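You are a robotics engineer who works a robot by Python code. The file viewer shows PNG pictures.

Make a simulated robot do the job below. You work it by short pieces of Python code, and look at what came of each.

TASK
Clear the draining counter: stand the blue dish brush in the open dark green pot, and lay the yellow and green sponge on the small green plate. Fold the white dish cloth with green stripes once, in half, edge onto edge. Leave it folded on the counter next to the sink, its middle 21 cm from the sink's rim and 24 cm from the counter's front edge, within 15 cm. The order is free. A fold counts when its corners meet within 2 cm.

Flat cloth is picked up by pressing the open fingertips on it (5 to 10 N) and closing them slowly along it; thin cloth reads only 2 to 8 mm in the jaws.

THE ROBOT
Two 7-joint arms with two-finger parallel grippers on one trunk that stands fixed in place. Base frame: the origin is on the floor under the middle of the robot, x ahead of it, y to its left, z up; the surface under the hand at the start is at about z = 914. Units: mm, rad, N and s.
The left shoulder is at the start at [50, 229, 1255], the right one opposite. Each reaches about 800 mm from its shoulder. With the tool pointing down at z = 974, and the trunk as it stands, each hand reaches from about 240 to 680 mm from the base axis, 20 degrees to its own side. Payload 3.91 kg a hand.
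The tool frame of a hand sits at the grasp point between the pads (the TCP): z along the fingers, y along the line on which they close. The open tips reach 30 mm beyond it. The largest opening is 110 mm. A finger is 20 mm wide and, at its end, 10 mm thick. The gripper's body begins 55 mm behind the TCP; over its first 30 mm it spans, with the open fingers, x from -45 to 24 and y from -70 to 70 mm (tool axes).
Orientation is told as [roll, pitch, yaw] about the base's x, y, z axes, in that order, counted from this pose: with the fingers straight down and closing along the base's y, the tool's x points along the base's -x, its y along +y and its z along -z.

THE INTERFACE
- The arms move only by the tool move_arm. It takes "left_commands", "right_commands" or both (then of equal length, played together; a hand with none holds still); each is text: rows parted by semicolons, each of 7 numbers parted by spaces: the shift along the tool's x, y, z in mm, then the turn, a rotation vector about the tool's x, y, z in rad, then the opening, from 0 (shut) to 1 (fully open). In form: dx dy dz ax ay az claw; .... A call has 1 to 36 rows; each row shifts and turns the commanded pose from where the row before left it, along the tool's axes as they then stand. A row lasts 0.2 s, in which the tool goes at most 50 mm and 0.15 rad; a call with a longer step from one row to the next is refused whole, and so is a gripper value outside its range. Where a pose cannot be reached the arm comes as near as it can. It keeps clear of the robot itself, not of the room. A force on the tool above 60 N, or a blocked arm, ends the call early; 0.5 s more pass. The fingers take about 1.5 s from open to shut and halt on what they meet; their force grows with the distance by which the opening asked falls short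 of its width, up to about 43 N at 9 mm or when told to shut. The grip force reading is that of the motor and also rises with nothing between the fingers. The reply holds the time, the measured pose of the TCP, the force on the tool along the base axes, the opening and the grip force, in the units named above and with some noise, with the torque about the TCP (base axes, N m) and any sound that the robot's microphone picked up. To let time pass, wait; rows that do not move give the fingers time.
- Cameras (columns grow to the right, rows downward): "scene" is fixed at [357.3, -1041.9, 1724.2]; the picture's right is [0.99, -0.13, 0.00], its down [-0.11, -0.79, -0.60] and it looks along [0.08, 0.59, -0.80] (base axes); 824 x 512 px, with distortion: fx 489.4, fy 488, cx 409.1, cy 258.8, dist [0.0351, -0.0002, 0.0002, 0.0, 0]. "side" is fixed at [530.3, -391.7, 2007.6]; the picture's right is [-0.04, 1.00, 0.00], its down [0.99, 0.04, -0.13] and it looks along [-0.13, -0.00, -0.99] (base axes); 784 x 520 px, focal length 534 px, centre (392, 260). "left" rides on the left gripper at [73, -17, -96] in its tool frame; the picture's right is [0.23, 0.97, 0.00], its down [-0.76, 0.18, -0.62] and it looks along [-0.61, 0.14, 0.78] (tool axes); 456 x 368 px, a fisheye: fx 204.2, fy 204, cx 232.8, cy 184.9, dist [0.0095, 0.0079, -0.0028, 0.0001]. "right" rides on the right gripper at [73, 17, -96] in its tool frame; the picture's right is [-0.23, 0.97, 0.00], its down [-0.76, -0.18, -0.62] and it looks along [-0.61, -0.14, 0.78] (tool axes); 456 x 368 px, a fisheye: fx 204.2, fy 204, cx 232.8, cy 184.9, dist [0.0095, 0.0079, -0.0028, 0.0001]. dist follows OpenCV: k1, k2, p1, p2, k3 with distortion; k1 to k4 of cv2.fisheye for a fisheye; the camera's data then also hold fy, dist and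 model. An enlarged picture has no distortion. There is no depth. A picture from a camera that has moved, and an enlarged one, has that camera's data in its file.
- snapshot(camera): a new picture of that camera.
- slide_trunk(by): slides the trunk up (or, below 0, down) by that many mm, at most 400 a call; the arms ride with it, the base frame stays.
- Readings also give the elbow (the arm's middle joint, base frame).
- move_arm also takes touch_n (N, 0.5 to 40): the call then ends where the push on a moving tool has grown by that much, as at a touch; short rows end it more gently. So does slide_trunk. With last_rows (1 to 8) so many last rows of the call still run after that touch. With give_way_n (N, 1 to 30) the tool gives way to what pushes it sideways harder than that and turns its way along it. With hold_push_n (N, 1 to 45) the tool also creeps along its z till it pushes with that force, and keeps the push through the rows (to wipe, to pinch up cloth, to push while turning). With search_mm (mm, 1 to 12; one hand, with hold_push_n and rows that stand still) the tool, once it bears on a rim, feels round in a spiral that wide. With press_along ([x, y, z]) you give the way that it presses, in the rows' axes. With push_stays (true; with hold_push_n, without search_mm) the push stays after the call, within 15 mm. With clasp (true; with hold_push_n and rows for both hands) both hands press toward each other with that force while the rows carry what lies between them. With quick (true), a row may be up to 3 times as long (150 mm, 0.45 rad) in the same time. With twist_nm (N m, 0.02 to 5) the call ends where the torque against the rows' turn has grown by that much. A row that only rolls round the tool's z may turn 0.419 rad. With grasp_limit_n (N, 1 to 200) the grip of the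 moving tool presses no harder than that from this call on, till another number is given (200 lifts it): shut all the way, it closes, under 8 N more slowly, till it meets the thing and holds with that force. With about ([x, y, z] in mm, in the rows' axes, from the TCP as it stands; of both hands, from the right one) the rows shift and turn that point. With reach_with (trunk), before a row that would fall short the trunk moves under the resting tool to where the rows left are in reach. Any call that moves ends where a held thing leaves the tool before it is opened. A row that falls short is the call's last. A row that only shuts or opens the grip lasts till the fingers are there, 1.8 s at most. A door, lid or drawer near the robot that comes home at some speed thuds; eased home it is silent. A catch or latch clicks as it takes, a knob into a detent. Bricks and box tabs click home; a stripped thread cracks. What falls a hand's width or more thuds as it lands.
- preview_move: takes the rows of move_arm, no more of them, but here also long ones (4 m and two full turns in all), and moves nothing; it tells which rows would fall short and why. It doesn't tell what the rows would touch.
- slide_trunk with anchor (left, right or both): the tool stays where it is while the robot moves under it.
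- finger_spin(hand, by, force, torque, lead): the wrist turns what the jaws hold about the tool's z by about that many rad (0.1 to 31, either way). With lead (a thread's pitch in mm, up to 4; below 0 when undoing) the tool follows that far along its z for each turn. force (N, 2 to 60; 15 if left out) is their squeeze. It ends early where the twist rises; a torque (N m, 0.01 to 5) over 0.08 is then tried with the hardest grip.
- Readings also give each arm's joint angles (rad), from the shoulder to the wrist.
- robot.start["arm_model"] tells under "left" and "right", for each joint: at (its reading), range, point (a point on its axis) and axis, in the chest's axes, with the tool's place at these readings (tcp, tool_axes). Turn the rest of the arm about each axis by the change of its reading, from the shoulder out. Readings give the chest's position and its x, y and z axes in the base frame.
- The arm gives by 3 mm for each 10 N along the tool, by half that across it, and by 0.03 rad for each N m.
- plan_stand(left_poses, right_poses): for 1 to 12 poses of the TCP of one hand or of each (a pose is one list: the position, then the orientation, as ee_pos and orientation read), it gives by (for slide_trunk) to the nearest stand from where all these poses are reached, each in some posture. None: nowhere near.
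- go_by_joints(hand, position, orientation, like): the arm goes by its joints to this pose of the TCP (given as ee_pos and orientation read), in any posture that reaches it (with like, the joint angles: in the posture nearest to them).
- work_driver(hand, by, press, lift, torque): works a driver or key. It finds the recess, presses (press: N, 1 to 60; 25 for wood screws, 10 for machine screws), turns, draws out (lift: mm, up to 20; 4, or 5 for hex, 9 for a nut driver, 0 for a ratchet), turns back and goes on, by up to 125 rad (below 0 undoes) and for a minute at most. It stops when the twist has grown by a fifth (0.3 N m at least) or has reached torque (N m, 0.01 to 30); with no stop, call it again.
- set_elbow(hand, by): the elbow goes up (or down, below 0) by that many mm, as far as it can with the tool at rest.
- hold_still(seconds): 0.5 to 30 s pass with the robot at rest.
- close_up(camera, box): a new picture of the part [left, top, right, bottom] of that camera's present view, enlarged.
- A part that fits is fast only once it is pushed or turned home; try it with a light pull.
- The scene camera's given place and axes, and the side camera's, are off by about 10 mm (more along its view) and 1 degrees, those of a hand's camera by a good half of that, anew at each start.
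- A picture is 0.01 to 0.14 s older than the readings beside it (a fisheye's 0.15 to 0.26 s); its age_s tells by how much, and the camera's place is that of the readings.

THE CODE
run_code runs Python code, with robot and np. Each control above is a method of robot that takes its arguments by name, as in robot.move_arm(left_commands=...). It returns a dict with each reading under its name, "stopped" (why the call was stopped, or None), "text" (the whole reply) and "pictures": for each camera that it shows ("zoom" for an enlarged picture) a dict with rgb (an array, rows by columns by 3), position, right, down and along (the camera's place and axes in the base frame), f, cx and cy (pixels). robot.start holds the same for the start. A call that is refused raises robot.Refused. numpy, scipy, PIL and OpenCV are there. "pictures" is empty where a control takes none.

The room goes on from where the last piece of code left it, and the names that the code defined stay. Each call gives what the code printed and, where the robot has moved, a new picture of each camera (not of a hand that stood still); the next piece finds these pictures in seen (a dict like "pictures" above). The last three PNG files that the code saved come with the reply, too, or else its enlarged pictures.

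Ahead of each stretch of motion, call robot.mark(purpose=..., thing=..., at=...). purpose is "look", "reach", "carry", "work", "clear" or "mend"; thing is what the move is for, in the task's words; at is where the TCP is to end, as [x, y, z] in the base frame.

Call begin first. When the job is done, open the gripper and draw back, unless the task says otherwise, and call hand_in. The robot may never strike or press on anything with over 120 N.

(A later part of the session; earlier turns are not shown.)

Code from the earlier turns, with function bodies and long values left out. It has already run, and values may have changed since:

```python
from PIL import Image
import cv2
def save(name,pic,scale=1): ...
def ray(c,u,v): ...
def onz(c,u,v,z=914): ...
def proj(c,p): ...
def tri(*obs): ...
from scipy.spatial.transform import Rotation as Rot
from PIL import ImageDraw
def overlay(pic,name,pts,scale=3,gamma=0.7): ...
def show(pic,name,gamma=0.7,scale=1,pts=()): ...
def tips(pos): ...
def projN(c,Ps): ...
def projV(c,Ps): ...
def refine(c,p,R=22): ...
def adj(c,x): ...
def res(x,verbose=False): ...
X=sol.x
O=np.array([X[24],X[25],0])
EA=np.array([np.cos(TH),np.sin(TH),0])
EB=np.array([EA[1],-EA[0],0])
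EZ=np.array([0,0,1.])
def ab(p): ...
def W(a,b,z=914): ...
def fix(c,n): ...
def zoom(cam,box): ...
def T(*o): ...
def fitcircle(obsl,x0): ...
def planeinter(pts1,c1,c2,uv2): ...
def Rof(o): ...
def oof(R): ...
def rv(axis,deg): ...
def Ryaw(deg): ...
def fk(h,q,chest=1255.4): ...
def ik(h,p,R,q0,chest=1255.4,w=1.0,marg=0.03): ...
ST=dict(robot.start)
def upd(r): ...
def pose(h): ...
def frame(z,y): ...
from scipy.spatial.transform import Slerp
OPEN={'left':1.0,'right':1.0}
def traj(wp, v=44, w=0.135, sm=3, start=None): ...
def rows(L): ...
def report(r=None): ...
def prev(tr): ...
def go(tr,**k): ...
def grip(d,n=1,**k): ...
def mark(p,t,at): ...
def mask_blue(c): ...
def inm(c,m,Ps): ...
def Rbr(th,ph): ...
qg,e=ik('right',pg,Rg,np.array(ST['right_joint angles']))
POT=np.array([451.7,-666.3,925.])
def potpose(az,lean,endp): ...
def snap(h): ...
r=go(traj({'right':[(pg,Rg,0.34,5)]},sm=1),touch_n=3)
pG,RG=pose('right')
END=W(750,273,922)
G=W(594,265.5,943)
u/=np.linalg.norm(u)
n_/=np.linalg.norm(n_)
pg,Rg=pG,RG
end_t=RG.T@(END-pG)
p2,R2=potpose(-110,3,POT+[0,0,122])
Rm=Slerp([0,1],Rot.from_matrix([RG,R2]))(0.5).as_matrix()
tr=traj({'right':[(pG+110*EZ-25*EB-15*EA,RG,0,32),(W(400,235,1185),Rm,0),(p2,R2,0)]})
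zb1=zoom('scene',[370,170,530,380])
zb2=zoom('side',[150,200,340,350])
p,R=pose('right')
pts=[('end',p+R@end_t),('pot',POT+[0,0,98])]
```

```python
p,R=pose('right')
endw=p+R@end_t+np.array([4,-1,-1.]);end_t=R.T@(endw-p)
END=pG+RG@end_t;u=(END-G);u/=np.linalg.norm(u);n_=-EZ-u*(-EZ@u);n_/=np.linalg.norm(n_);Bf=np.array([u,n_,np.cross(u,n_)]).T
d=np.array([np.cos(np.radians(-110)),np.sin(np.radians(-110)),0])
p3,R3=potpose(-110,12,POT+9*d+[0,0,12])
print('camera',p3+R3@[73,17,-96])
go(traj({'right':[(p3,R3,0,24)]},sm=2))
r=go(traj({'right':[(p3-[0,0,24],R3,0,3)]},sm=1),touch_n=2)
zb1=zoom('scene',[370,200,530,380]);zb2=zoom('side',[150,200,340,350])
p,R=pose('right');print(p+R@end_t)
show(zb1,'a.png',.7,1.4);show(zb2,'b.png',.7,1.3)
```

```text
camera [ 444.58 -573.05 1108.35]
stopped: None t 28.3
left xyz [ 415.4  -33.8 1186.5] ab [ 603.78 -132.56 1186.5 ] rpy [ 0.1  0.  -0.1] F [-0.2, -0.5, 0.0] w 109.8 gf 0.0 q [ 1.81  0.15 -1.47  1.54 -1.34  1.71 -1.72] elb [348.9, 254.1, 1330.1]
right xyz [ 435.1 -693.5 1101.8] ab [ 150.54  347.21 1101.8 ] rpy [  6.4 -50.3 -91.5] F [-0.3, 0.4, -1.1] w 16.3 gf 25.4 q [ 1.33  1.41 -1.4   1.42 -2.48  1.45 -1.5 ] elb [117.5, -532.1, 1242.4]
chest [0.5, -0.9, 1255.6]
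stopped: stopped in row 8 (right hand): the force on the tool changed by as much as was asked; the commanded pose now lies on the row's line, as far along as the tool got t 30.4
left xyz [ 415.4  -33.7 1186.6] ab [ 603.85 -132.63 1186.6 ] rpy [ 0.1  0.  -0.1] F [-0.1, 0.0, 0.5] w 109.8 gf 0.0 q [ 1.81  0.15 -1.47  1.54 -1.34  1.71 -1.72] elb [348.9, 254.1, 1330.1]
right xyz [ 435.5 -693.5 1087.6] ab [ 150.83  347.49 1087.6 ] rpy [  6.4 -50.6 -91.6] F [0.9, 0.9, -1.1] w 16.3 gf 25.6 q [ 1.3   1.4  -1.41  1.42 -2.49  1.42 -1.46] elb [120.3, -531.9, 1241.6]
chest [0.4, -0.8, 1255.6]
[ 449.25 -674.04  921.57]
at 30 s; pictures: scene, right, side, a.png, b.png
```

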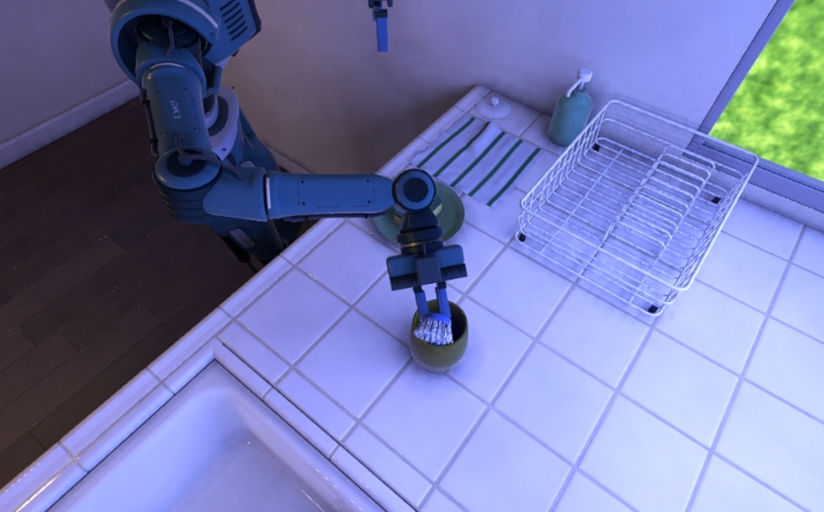

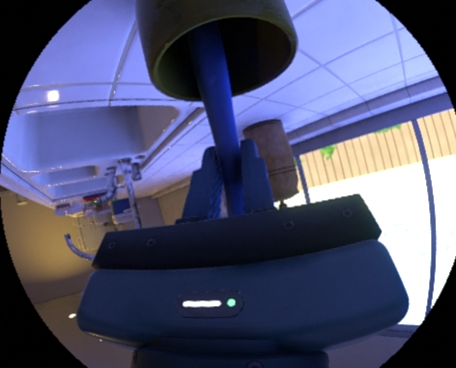

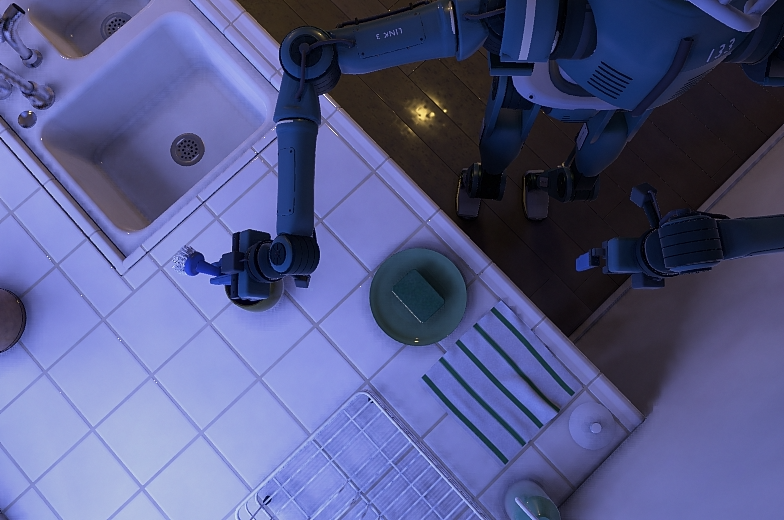

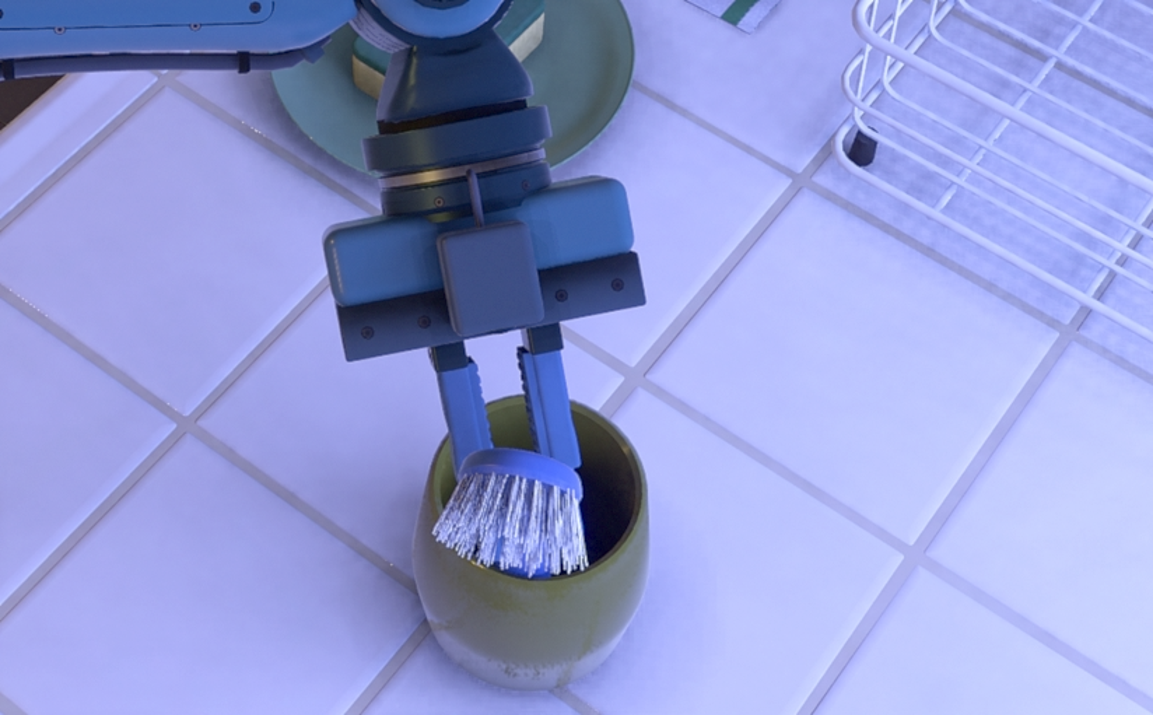

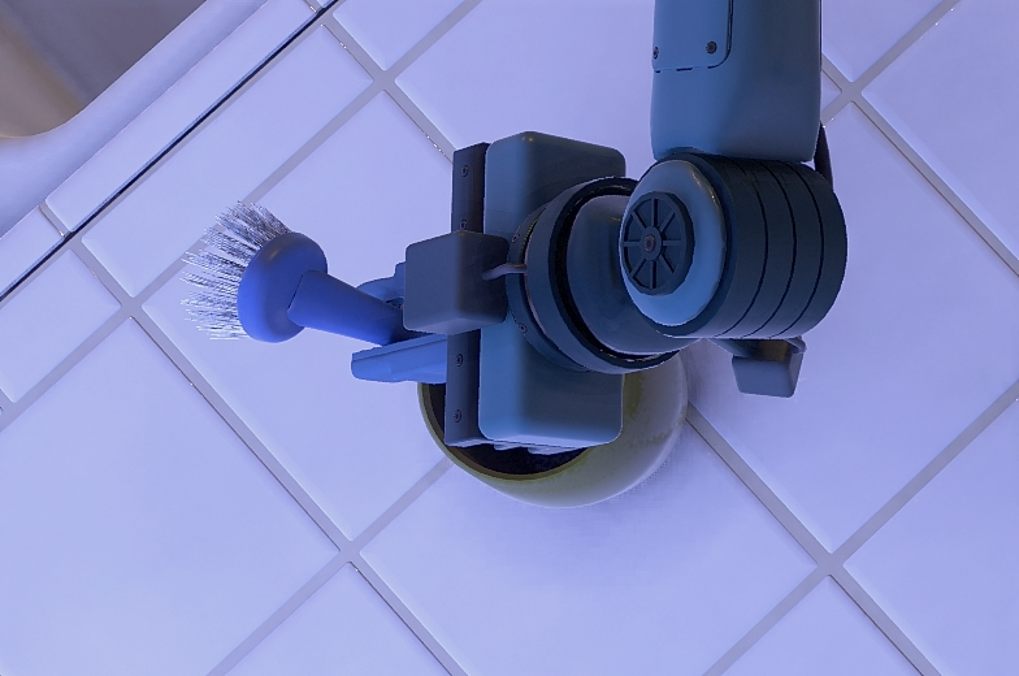

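```python
p,R=pose('right');pb=p-65*R[:,2]
mark('clear','the blue dish brush',pb)
grip({'right':0.42},grasp_limit_n=200)
go(traj({'right':[(pb,R,0.42,22)]},sm=2))
zb1=zoom('scene',[370,230,530,410]);zb2=zoom('side',[140,200,330,350])
show(zb1,'a.png',.7,1.2);show(zb2,'b.png',.7,1.2)
```

```text
stopped: None t 31.1
left xyz [ 415.2  -33.7 1186.6] ab [ 603.71 -132.77 1186.6 ] rpy [ 0.1  0.  -0.1] F [0.7, -0.2, -0.5] w 109.8 gf 0.1 q [ 1.81  0.15 -1.47  1.54 -1.34  1.71 -1.72] elb [348.9, 254.1, 1330.1]
right xyz [ 435.8 -695.3 1087.7] ab [ 149.76  348.97 1087.7 ] rpy [  6.4 -50.6 -91.6] F [-0.1, -0.3, 0.0] w 46.1 gf 0.2 q [ 1.3   1.4  -1.41  1.41 -2.49  1.42 -1.46] elb [120.3, -531.9, 1241.6]
chest [0.3, -0.8, 1255.6]
stopped: None t 32.6
left xyz [ 415.2  -33.8 1186.6] ab [ 603.63 -132.7  1186.6 ] rpy [ 0.1  0.  -0.1] F [0.1, -0.2, -0.3] w 109.8 gf 0.1 q [ 1.81  0.15 -1.47  1.54 -1.34  1.71 -1.72] elb [348.9, 254.1, 1330.1]
right xyz [ 428.5 -642.4 1129.7] ab [ 182.07  306.45 1129.7 ] rpy [  6.5 -50.6 -91.6] F [-0.1, -0.1, -0.4] w 46.1 gf 0.1 q [ 1.36  1.43 -1.35  1.62 -2.49  1.63 -1.44] elb [111.8, -532.2, 1245.9]
chest [0.3, -0.8, 1255.6]
at 33 s; pictures: scene, right, side, a.png, b.png
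```

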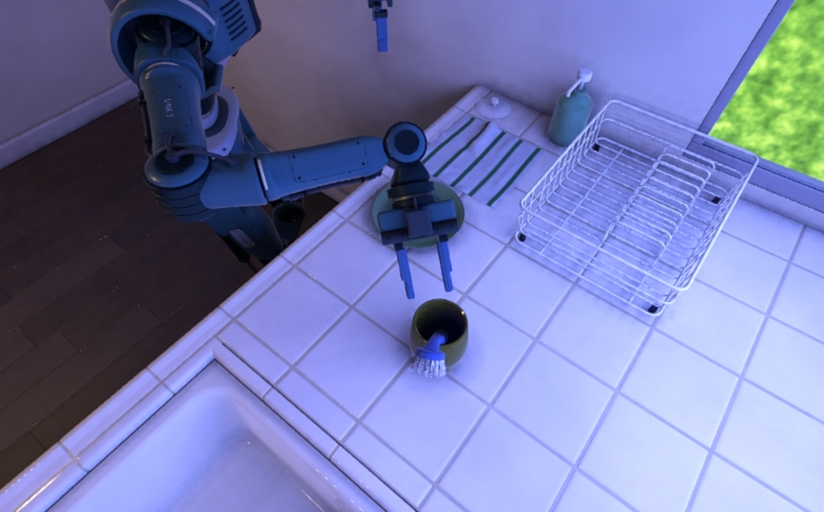

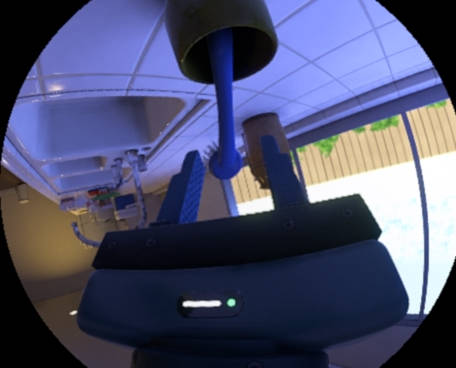

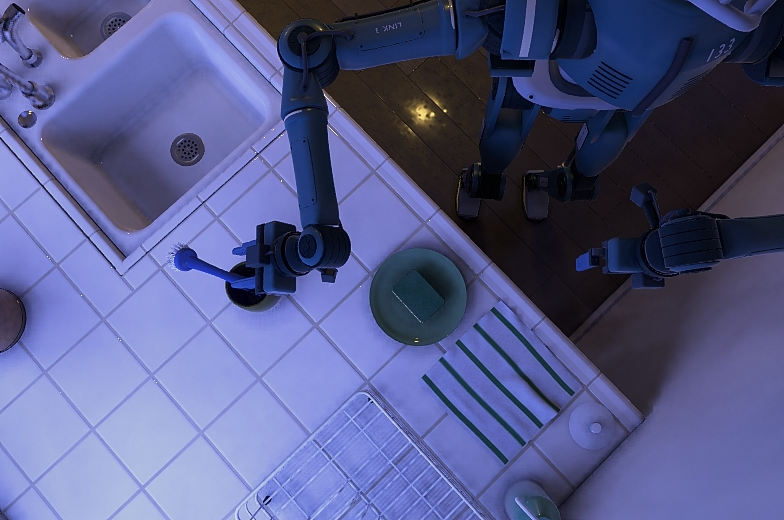

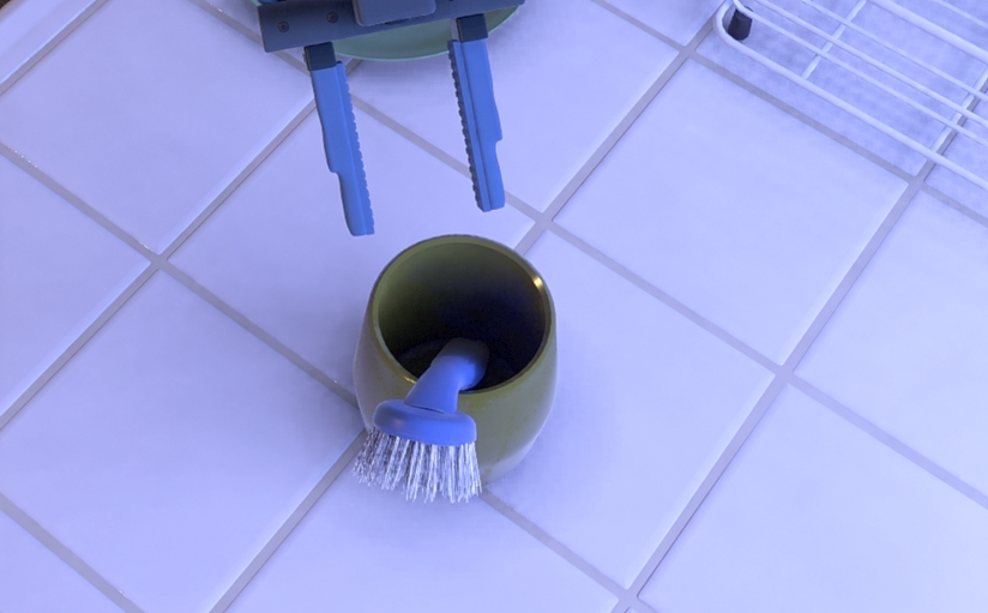

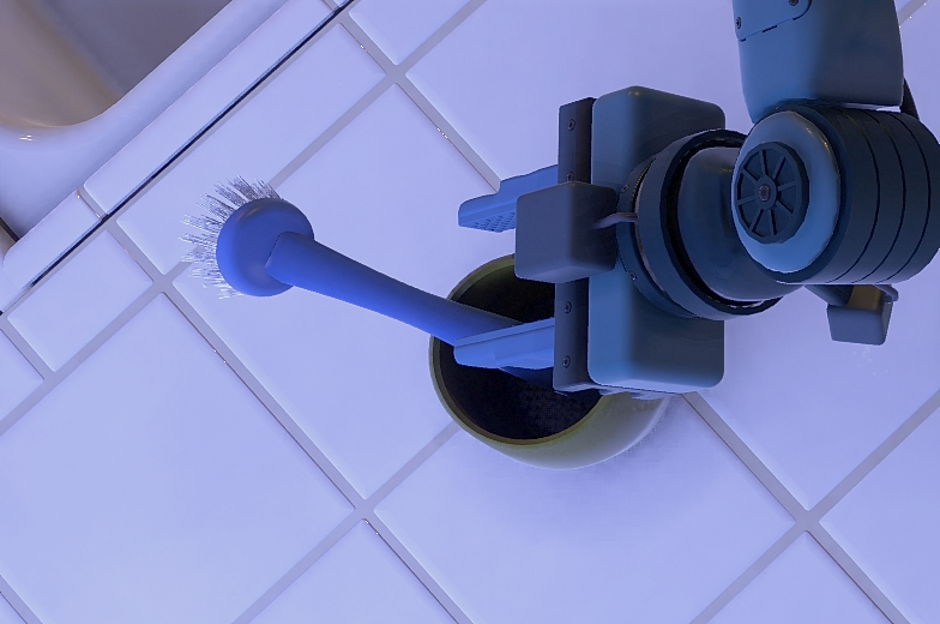

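```python
print('brush head',T((zb1,425/1.2,416/1.2),(zb2,262/1.2,246/1.2)))
def rect(c,name,a0,a1,b0,b1,z=916,s=4,gamma=.7,step=20,pts=()):
    A,B=np.meshgrid(np.arange(a0,a1,1/s),np.arange(b0,b1,1/s))
    Ps=O+A[...,None]*EA+B[...,None]*EB+z*EZ;uv=projV(c,Ps).astype(np.float32)
    im=cv2.remap(c['rgb'].astype(np.uint8),uv[...,0],uv[...,1],cv2.INTER_CUBIC)
    im=Image.fromarray((255*(im/255.)**gamma).astype(np.uint8));d=ImageDraw.Draw(im)
    for a in range(int(np.ceil(a0/step))*step,a1,step):
        d.text(((a-a0)*s+2,2),str(a),fill=(255,255,0))
        for b in range(int(np.ceil(b0/step))*step,b1,step):
            x,y=(a-a0)*s,(b-b0)*s;d.line([x-3,y,x+3,y],fill=(255,0,0));d.line([x,y-3,x,y+3],fill=(255,0,0))
    for b in range(int(np.ceil(b0/step))*step,b1,step):d.text((2,(b-b0)*s+2),str(b),fill=(255,255,0))
    im.save(name)
zc=zoom('side',[400,290,600,480]);rect(zc,'a.png',500,810,-50,270)
def Rc(ph,th=0,sg=-1):
    # jaws along a; tool x along sg*b; lean ph toward +b, th toward +a
    R=frame(-EZ*np.cos(np.radians(ph))+EB*np.sin(np.radians(ph)),EA)
    if R[:,0]@EB*sg<0:R=R@np.diag([-1.,-1,1])
    return rv(EB,th*np.sign(np.cross(EB,-EZ)@EA))@R
qR=np.array(ST['right_joint angles']);qL=np.array(ST['left_joint angles'])
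for ch in(1255,1170):
  for ph in(0,10,15,20,25):
    out=[]
    for h,b,q0 in(('right',208,qg),('left',25,qL)):
        es=[]
        for a,z,th in((655,915,0),(655,1020,0),(575,935,35)):
            R=Rc(ph,th);q,e=ik(h,W(a,b,z)-30*R[:,2],R,q0,ch,w=.3);es.append(round(e))
            if z==915:qq=q
        out+= [h,es,qq]
    print(ch,ph,*out)
```

```text
brush head ('xyz', array([ 417.76, -755.5 , 1108.5 ]), 'ab', array([  94.4 ,  378.71, 1108.5 ]), 0.0)
1255 0 right [31, 23, 0] [ 1.36  0.08 -1.28  0.13 -1.87  1.29 -2.31] left [25, 18, 50] [ 1.4  -0.31 -1.79  0.57 -1.57  1.28 -2.97]
1255 10 right [13, 4, 0] [ 1.35  0.03 -1.32  0.13 -1.98  1.24 -2.23] left [3, 0, 26] [ 1.41 -0.22 -1.79  0.7  -1.57  1.15 -2.97]
1255 15 right [4, 0, 0] [ 1.35  0.01 -1.35  0.13 -2.03  1.21 -2.18] left [0, 0, 14] [ 1.39 -0.14 -1.75  0.84 -1.67  1.09 -2.9 ]
1255 20 right [0, 0, 0] [ 1.26  0.1  -1.12  0.4  -2.38  1.27 -2.04] left [0, 0, 2] [ 1.39 -0.07 -1.77  0.98 -1.73  0.99 -2.81]
1255 25 right [0, 0, 0] [ 1.23  0.17 -1.21  0.57 -2.41  1.29 -1.9 ] left [0, 0, 0] [ 1.4  -0.   -1.79  1.09 -1.81  0.89 -2.72]
1170 0 right [24, 26, 0] [ 1.51  0.08 -1.54  0.13 -1.61  1.44 -2.3 ] left [19, 21, 46] [ 1.53 -0.29 -1.65  0.62 -1.57  1.45 -2.97]
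1170 10 right [4, 6, 0] [ 1.5   0.03 -1.42  0.13 -1.86  1.39 -2.25] left [0, 0, 22] [ 1.53 -0.18 -1.66  0.79 -1.58  1.32 -2.95]
1170 15 right [0, 0, 0] [ 1.4   0.13 -1.06  0.42 -2.3   1.47 -2.11] left [0, 0, 10] [ 1.53 -0.09 -1.66  0.95 -1.62  1.22 -2.86]
1170 20 right [0, 0, 0] [ 1.37  0.21 -1.15  0.62 -2.31  1.47 -1.99] left [0, 0, 0] [ 1.53 -0.02 -1.68  1.09 -1.68  1.13 -2.78]
1170 25 right [0, 0, 0] [ 1.36  0.25 -1.24  0.75 -2.32  1.46 -1.88] left [0, 0, 0] [ 1.53  0.04 -1.69  1.2  -1.75  1.04 -2.71]
at 33 s; pictures: a.png
```

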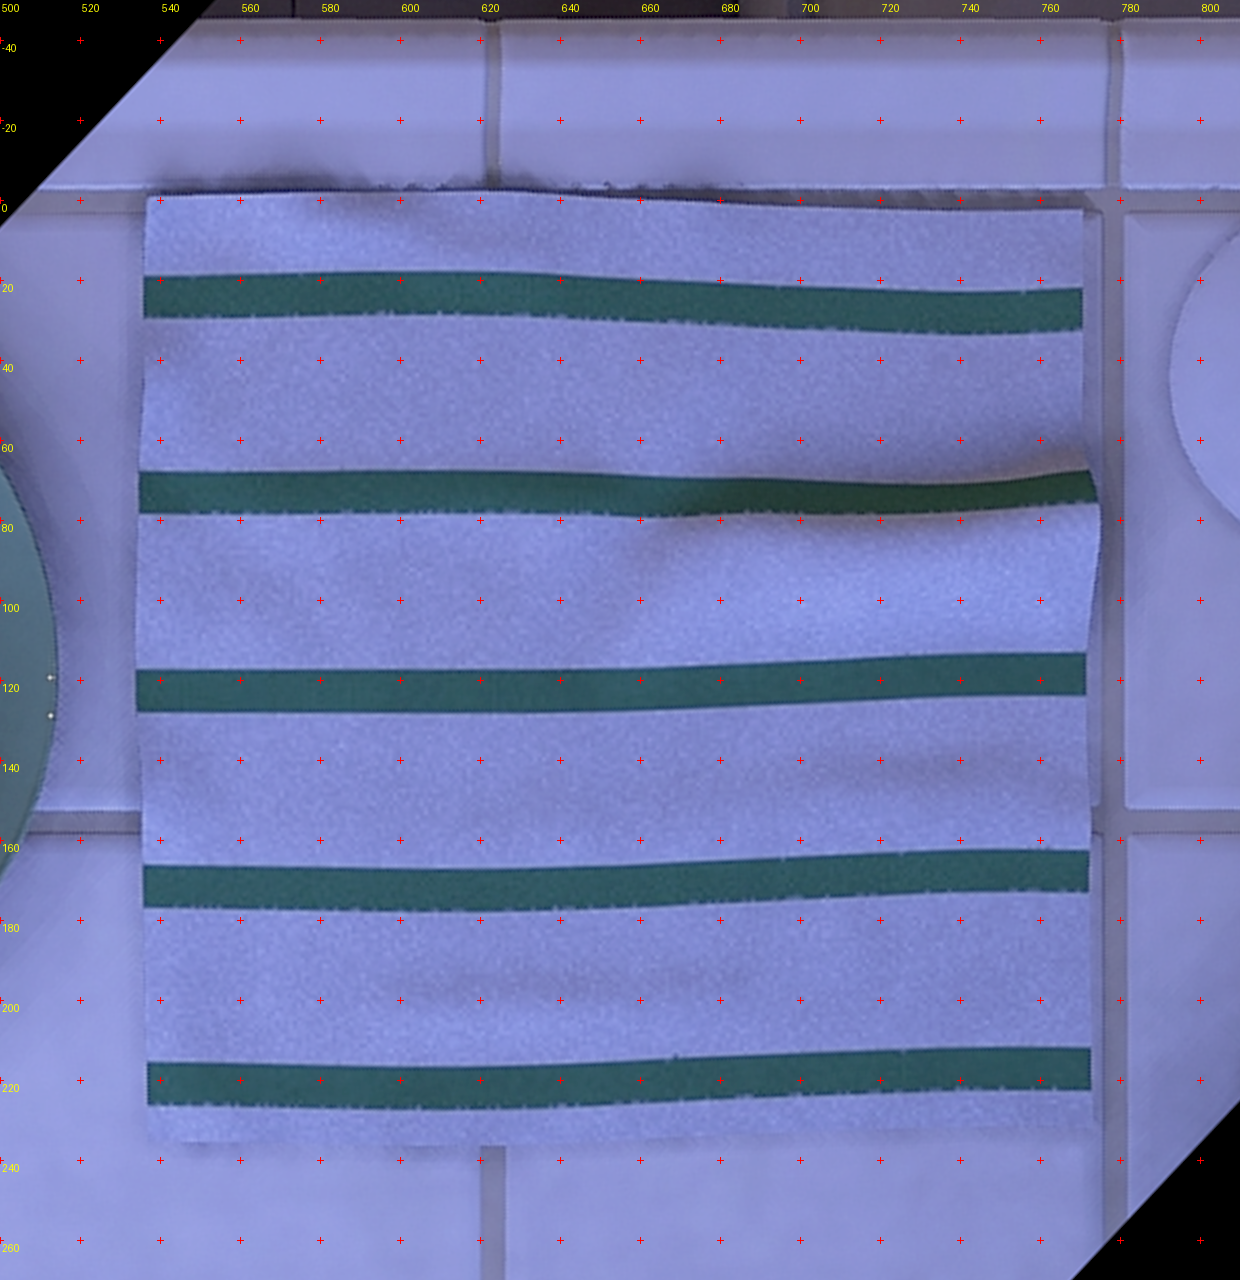

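```python
PH=23
def tp(a,b,z,R): return W(a,b,z)-30*R[:,2]
Rp=Rc(PH)
BL,BR=30,215
app={'left':[(tp(650,5,1060,Rp),Rp,0.6),(tp(653.2,BL,945,Rp),Rp,0.55,28),(tp(653.2,BL,935,Rp),Rp,0.55,15)],
     'right':[(tp(590,195,1050,Rp),Rp,0.55),(tp(654.7,BR,950,Rp),Rp,0.55,28),(tp(654.7,BR,935,Rp),Rp,0.55,15)]}
def both(seq): return {'left':[(tp(a-0.7,BL-s,z,Rc(PH,th)),Rc(PH,th),o,v) for a,z,th,s,o,v in seq],'right':[(tp(a+0.7,BR+s,z,Rc(PH,th)),Rc(PH,th),o,v) for a,z,th,s,o,v in seq]}
full={h:app[h]+both([(654,919,0,0,0,44),(654,980,0,0,0,44),(685,1030,10,1,0,44),(665,1000,15,1,0,44),(580,931,28,1,0,44),(540,990,28,1,0,44)])[h] for h in app}
tr={h:[(*pose(h),1)]+[x[:3] for x in full[h]] for h in full}
prev(tr)
tr=traj(app);prev(tr)
q={'left':qL,'right':qR}
for i in range(1,len(full['left'])):
    o=[]
    for h in('left','right'):
        q[h],e=ik(h,full[h][i][0],full[h][i][1],q[h],w=.3);o+=[q[h],round(e,1),fk(h,q[h])[2][5].round()]
    print(*o)
```

```text
9 rows: every row is in reach
19 rows: every row is in reach
[ 1.44 -0.03 -1.75  1.07 -1.75  0.98 -2.76] 0.0 [ 505.  -53. 1148.] [ 1.32  0.19 -1.29  0.56 -2.27  1.33 -1.94] 0.0 [ 637. -182. 1153.]
[ 1.42 -0.03 -1.76  1.05 -1.76  0.96 -2.76] 0.0 [ 505.  -53. 1138.] [ 1.3   0.17 -1.29  0.51 -2.28  1.29 -1.95] 0.0 [ 637. -182. 1138.]
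[ 1.39 -0.04 -1.77  1.02 -1.77  0.94 -2.77] 0.0 [ 505.  -53. 1122.] [ 1.29  0.14 -1.29  0.45 -2.28  1.24 -1.97] 0.0 [ 637. -182. 1122.]
[ 1.5  -0.01 -1.72  1.11 -1.72  1.03 -2.75] 0.0 [ 505.  -53. 1183.] [ 1.36  0.21 -1.28  0.62 -2.26  1.39 -1.94] 0.0 [ 637. -182. 1183.]
[ 1.62 -0.01 -1.74  1.15 -1.77  1.13 -2.72] 0.0 [ 501.  -55. 1229.] [ 1.41  0.25 -1.21  0.7  -2.23  1.35 -1.89] 0.0 [ 634. -186. 1229.]
[ 1.6  -0.07 -1.82  1.18 -1.89  1.12 -2.6 ] 0.0 [ 475.  -81. 1196.] [ 1.3   0.41 -1.19  0.94 -2.25  1.28 -1.79] 0.0 [ 608. -212. 1196.]
[ 1.48 -0.36 -2.    1.09 -2.13  1.22 -2.32] 0.0 [ 385. -172. 1110.] [ 1.    0.79 -1.13  1.38 -2.29  0.96 -1.62] 0.0 [ 518. -303. 1110.]
[ 1.35 -0.37 -1.63  1.15 -2.39  1.53 -2.46] 0.0 [ 356. -200. 1169.] [ 1.04  0.95 -1.09  1.57 -2.19  1.07 -1.63] 0.0 [ 490. -331. 1169.]
at 33 s; pictures: scene, side
```

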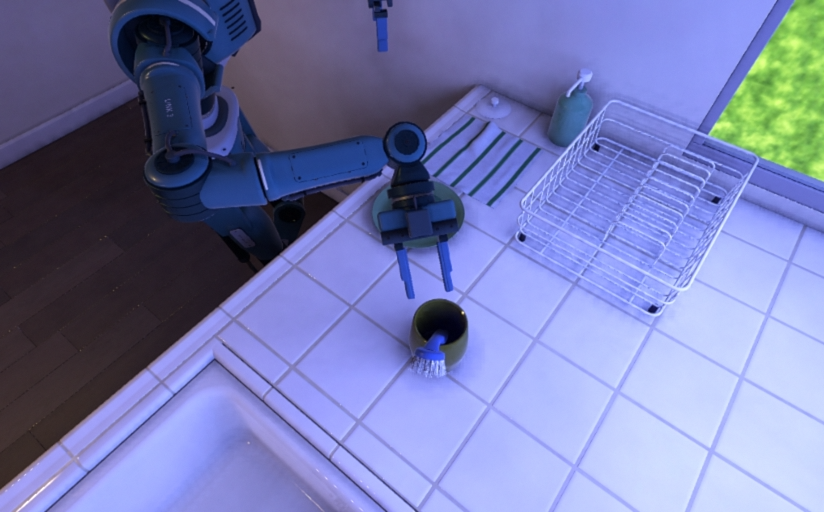

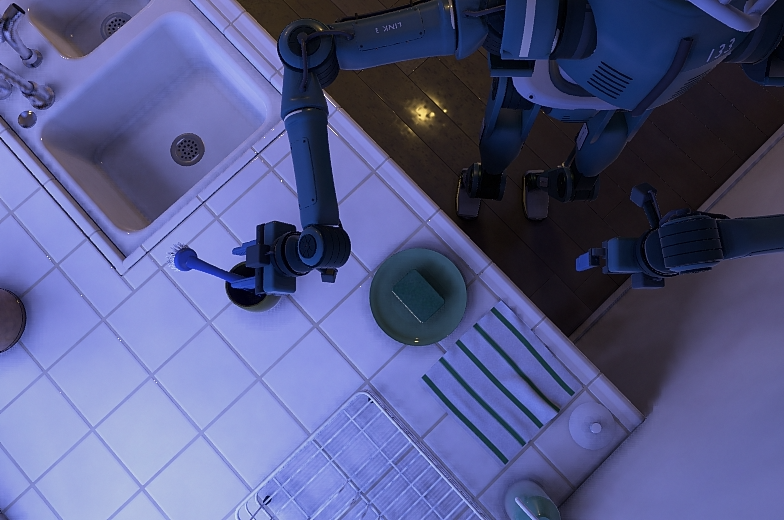

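```python
mark('reach','the white dish cloth with green stripes',tp(654.7,BR,919,Rp))
r=go(traj(app))
hl=snap('left');hr=snap('right')
pts=[('',W(a,b,916)) for a,b in[(536.5,-1),(770.5,2),(773,232),(537,234),(653.2,25),(654.7,208)]]+[((i,j),W(i*X[27],j*X[27],914.5)) for i in range(3,6) for j in range(0,3)]
overlay(hl,'a.png',pts,2.5);overlay(hr,'b.png',pts,2.5)
show(zoom('scene',[390,70,590,230]),'c.png',.7,1.4)
```

```text
stopped: None t 37.0
left xyz [ 555.9 -104.9  961.1] ab [652.64  17.14 961.1 ] rpy [  0. -23. -45.] F [0.3, 0.3, -0.3] w 61.0 gf 0.0 q [ 1.38 -0.03 -1.68  1.05 -1.83  1.01 -2.77] elb [355.1, 199.0, 1194.2]
right xyz [ 690.9 -235.9  961.2] ab [655.2  205.23 961.2 ] rpy [ -0.  -23.2 -45. ] F [0.1, 0.5, -0.7] w 59.7 gf 0.0 q [ 1.33  0.15 -1.4   0.48 -2.18  1.26 -1.95] elb [351.2, -256.9, 1187.3]
chest [-0.1, 0.2, 1253.6]
at 37 s; pictures: scene, right, left, side, a.png, b.png, c.png
```

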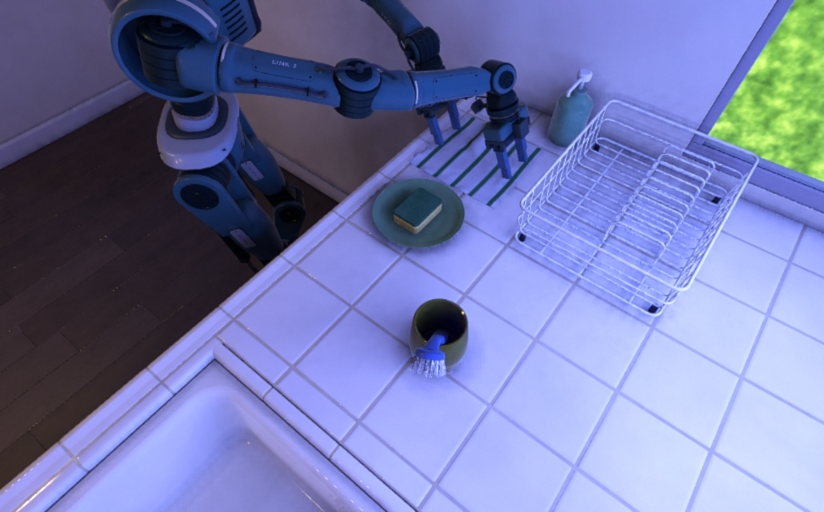

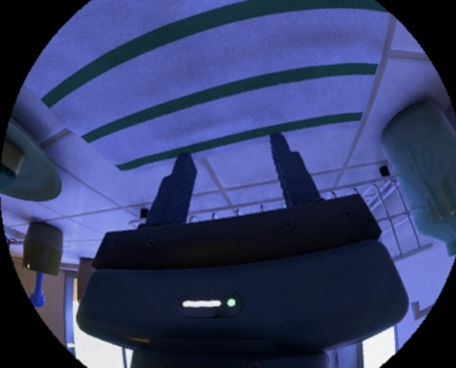

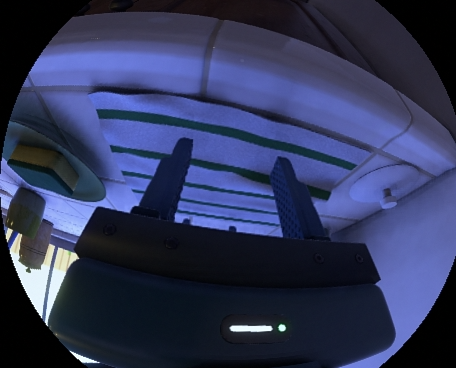

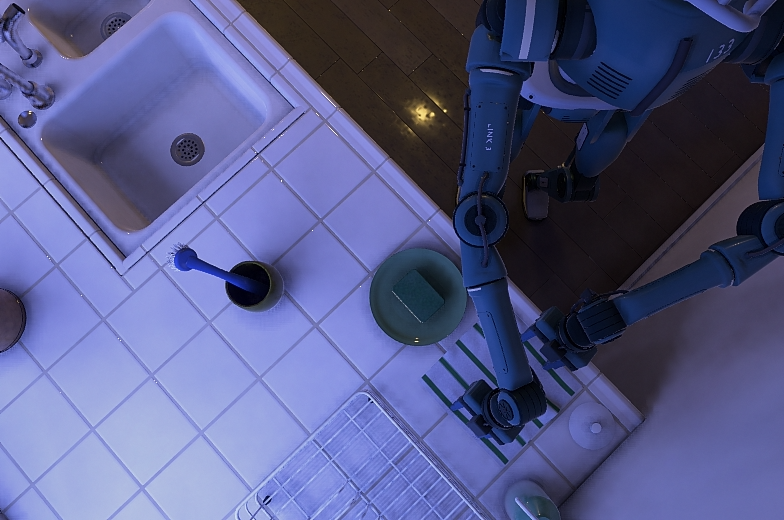

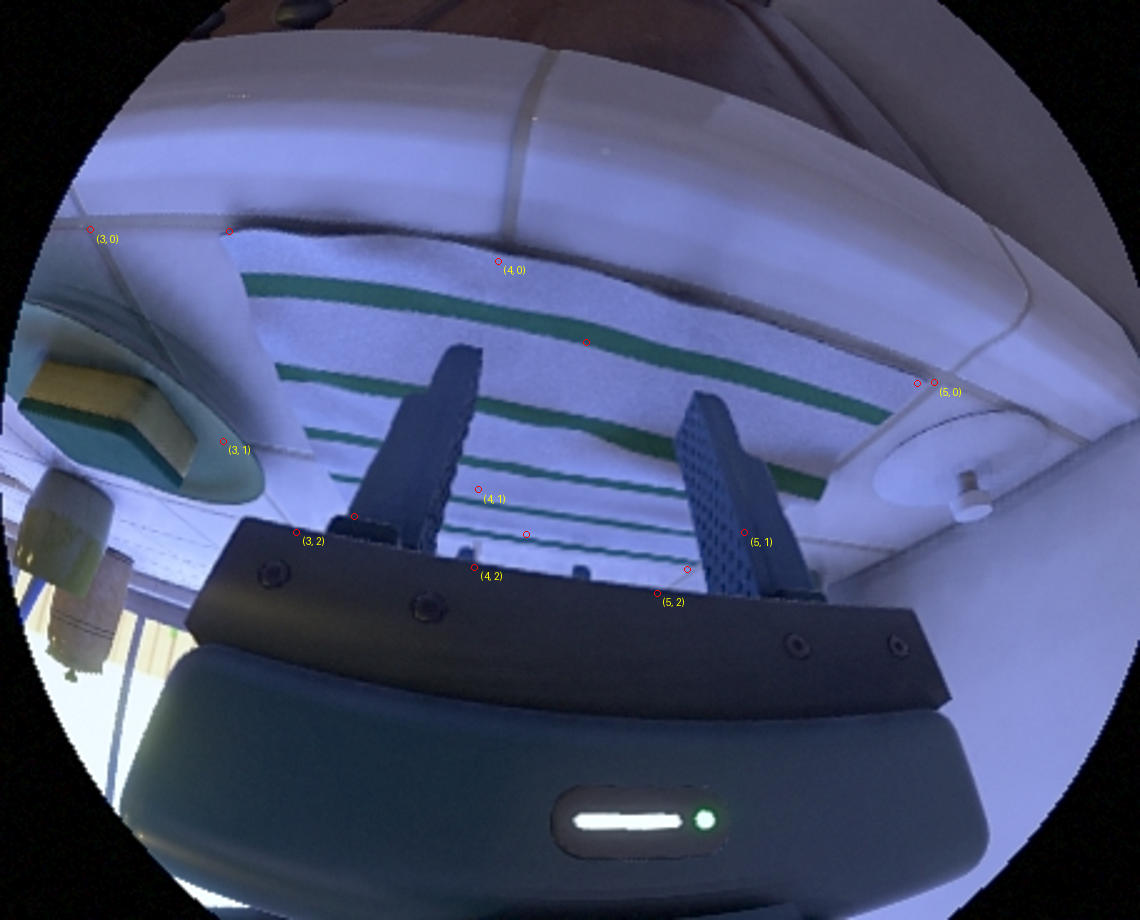

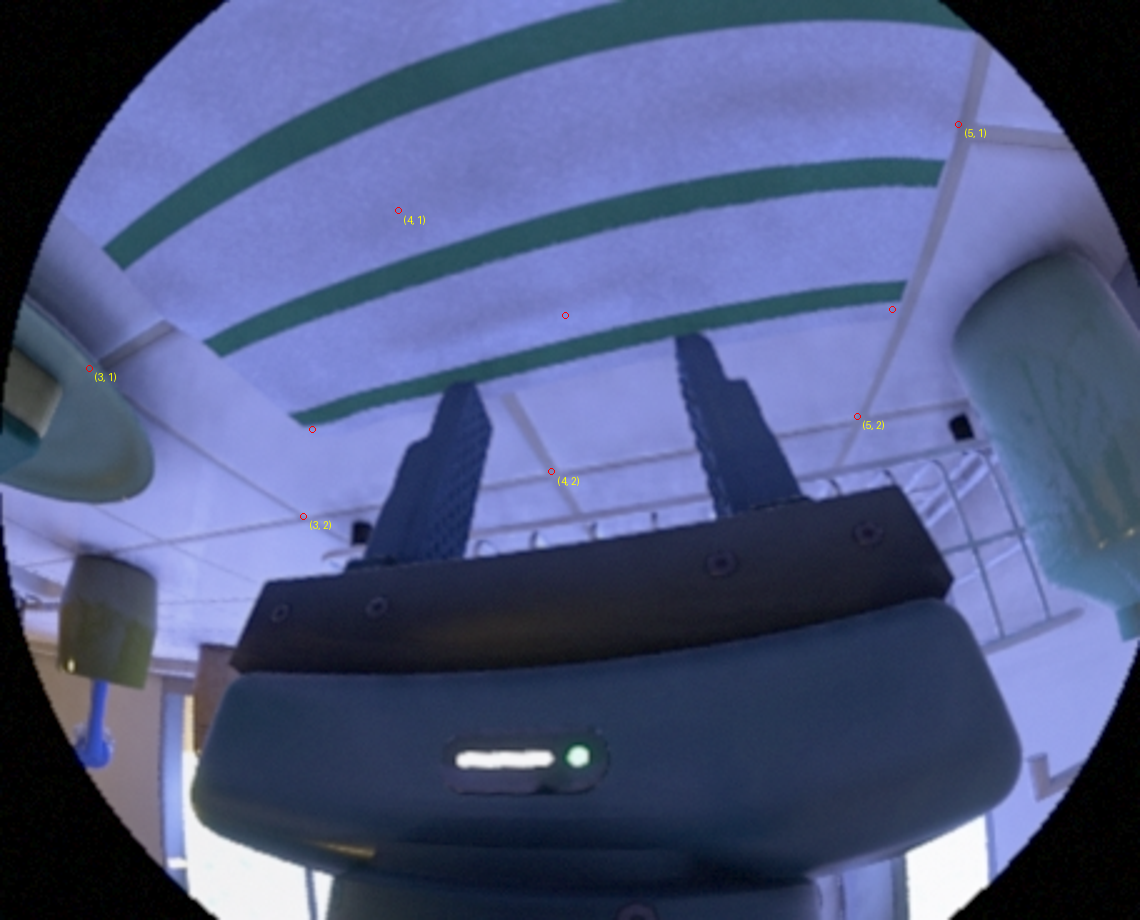

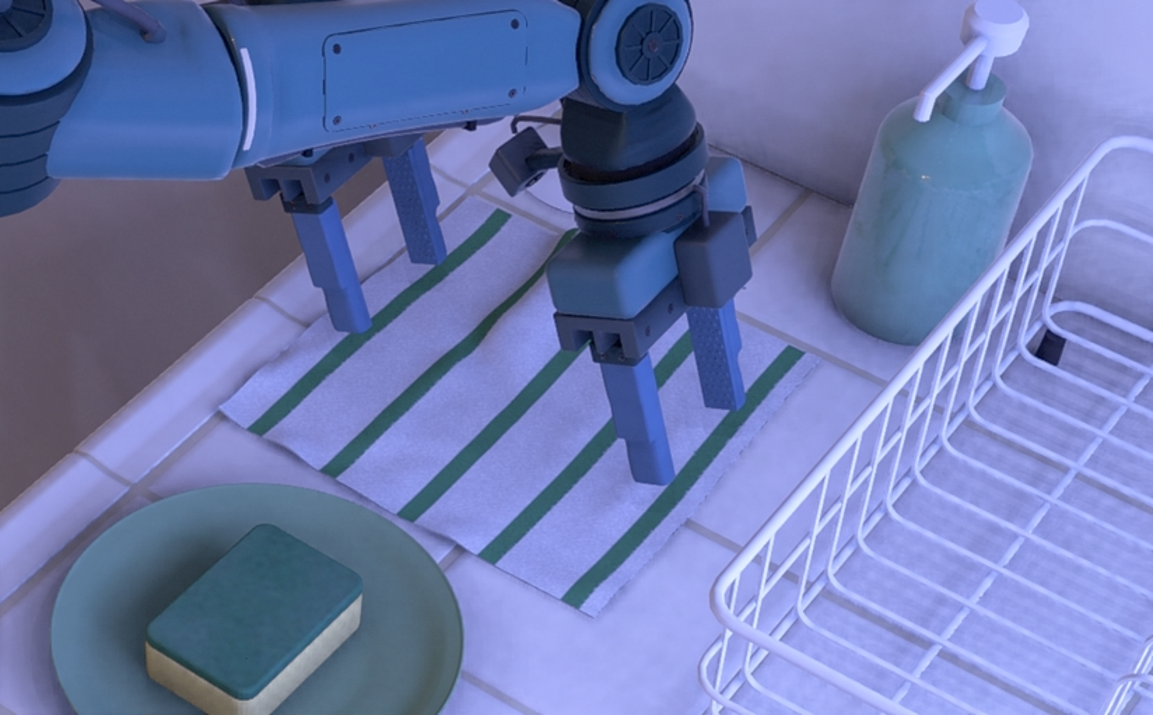

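```python
def tips(h):
    p,R=pose(h);return ab(p+30*R[:,2])
r=go(traj({'left':[(tp(653.2,BL,914,Rp),Rp,0.55,3.5)],'right':[(tp(654.7,BR,914,Rp),Rp,0.55,3.5)]},sm=1),touch_n=3)
print(tips('left'),tips('right'))
mark('work','the white dish cloth with green stripes',tp(654.7,BR,919,Rp))
dn=[float(x) for x in np.round(Rp.T@(-EZ),3)]
cmd='; '.join('0 0 0 0 0 0 %.3f'%o for o in [0.55]*4+list(np.linspace(0.55,0,13)[1:])+[0,0])
r=upd(robot.move_arm(left_commands=cmd,right_commands=cmd,hold_push_n=7,press_along=dn));OPEN.update(left=0,right=0);report(r)
print(tips('left'),tips('right'));print(r['text'][:400])
show(zoom('scene',[390,70,590,230]),'c.png',.7,1.4)
rect(zoom('side',[400,290,600,480]),'a.png',500,810,-50,270,s=3)
```

```text
stopped: stopped in row 7 (right hand): the force on the tool changed by as much as was asked; the commanded pose now lies on the row's line, as far along as the tool got t 39.0
left xyz [ 558.2 -105.1  946.2] ab [654.12  18.91 946.2 ] rpy [  0.1 -23.  -44.8] F [-0.3, -0.4, -0.3] w 61.0 gf 0.1 q [ 1.35 -0.04 -1.69  1.02 -1.84  0.98 -2.79] elb [351.3, 198.1, 1184.5]
right xyz [ 689.1 -233.8  947.1] ab [655.41 202.47 947.1 ] rpy [ -0.  -23.2 -45. ] F [-0.5, 0.4, 0.4] w 59.7 gf 0.1 q [ 1.31  0.14 -1.4   0.45 -2.19  1.23 -1.95] elb [351.2, -253.3, 1180.4]
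chest [-0.3, 0.3, 1253.5]
[654.17  30.64 918.59] [655.39 214.29 919.53]
stopped: None t 58.9
left xyz [ 557.3 -106.2  947.3] ab [652.7   19.05 947.3 ] rpy [ -0.1 -23.5 -44.8] F [0.9, 1.7, 5.7] w 7.0 gf 14.8 q [ 1.35 -0.04 -1.69  1.02 -1.84  0.98 -2.78] elb [351.3, 198.1, 1184.5]
right xyz [ 690.8 -235.4  947. ] ab [655.48 204.81 947.  ] rpy [  0.1 -23.  -45. ] F [-0.1, 0.7, 8.5] w 2.4 gf 43.1 q [ 1.31  0.12 -1.4   0.41 -2.17  1.22 -1.97] elb [350.2, -244.5, 1180.4]
chest [-1.5, 1.0, 1254.4]
[652.7   31.   919.79] [655.49 216.54 919.39]
t: 58.9
left_ee_pos: [557.3, -106.2, 947.3]
left_orientation: [-0.001, -0.41, -0.782]
left_force: [0.9, 1.7, 5.7]
left_mean force: [0.21, 0.3, 6.96]
left_torque: [-0.01, -0.04, 0.01]
left_width: 7.0
left_grasp_force: 14.8
left_joint angles: [1.353, -0.04, -1.691, 1.018, -1.843, 0.976, -2.782]
left_elbow: [351.3, 198.1, 1184.5]
right_ee_pos: [690.8, -235.4, 947.0]
right_orientation: [0.001, -0.402,
at 59 s; pictures: scene, right, left, side, c.png, a.png
```

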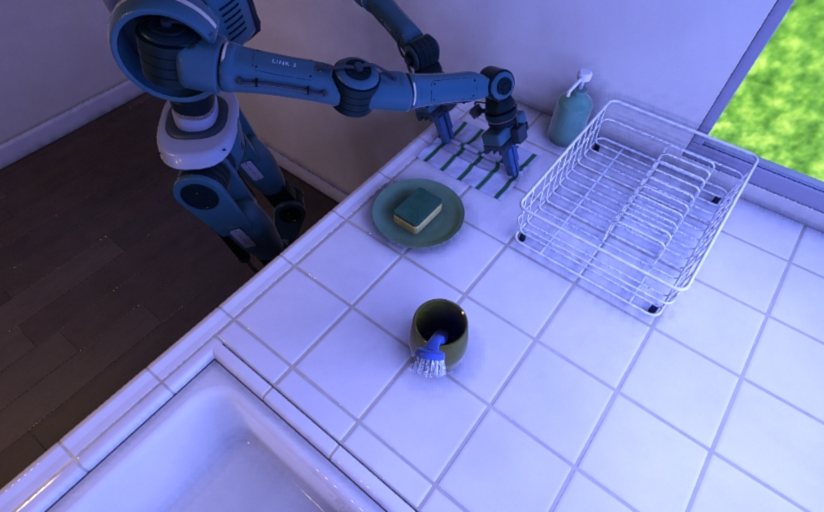

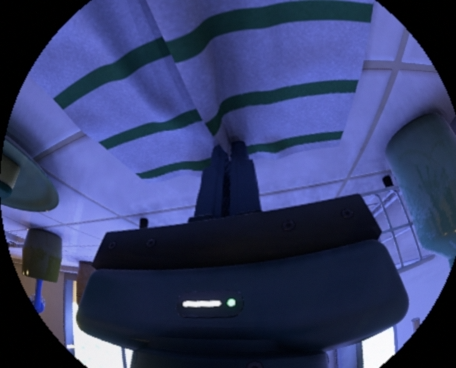

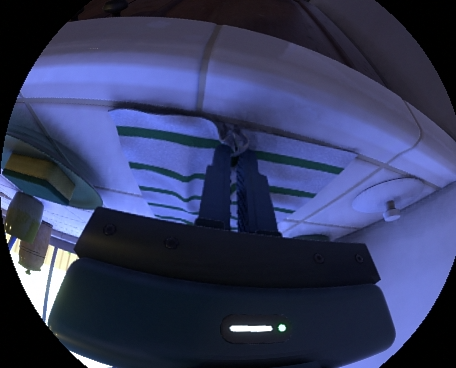

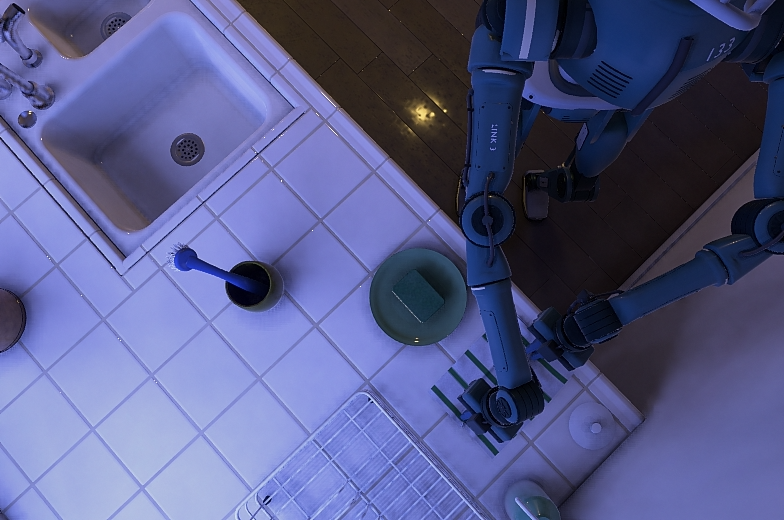

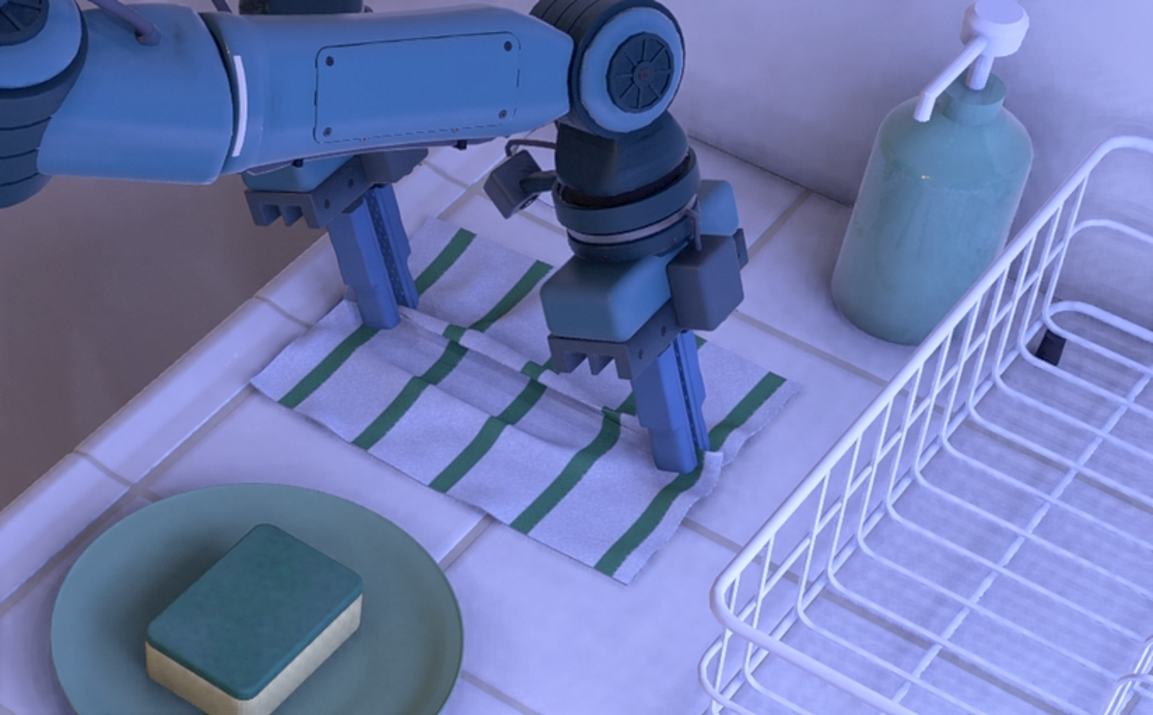

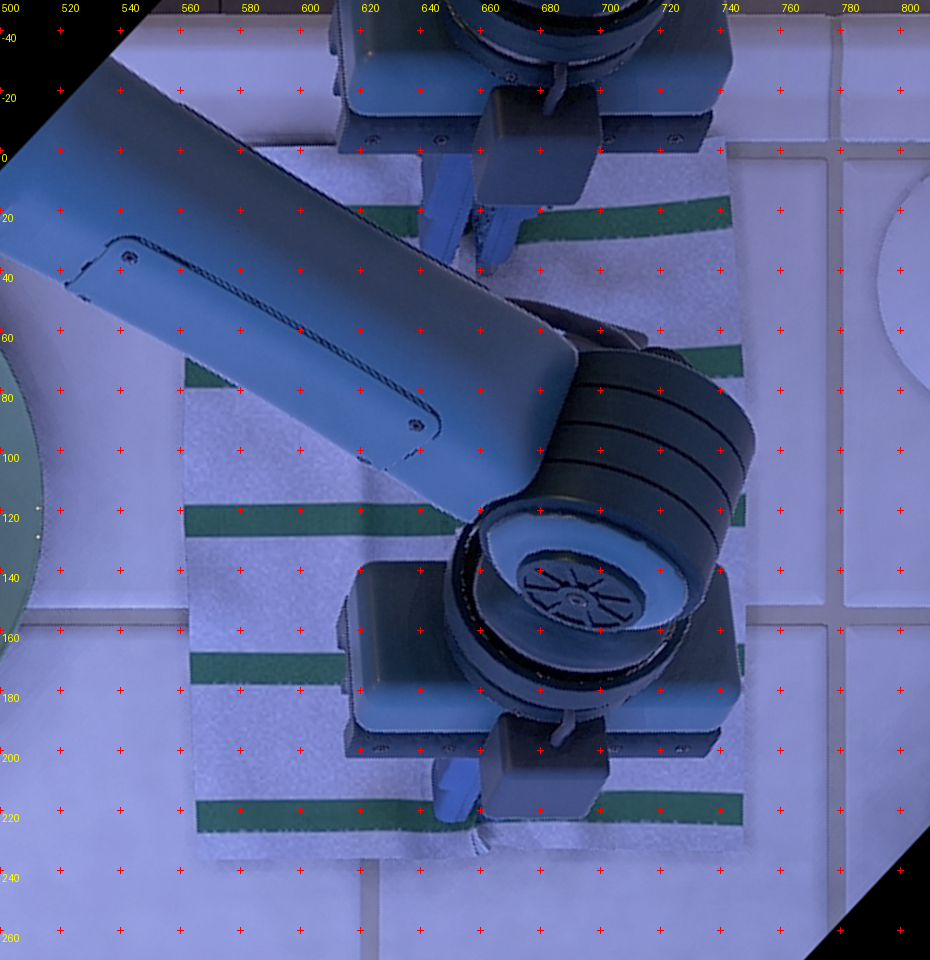

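```python
show(zoom('left',[170,90,300,200]),'a.png',.55,2);show(zoom('right',[160,70,300,190]),'b.png',.55,2)
r=robot.snapshot(camera='left');print({k:v for k,v in r.items() if k not in('pictures',)})
```

```text
{'stopped': None, 'text': 'taken', 'taken': ''}
at 59 s; pictures: a.png, b.png
```

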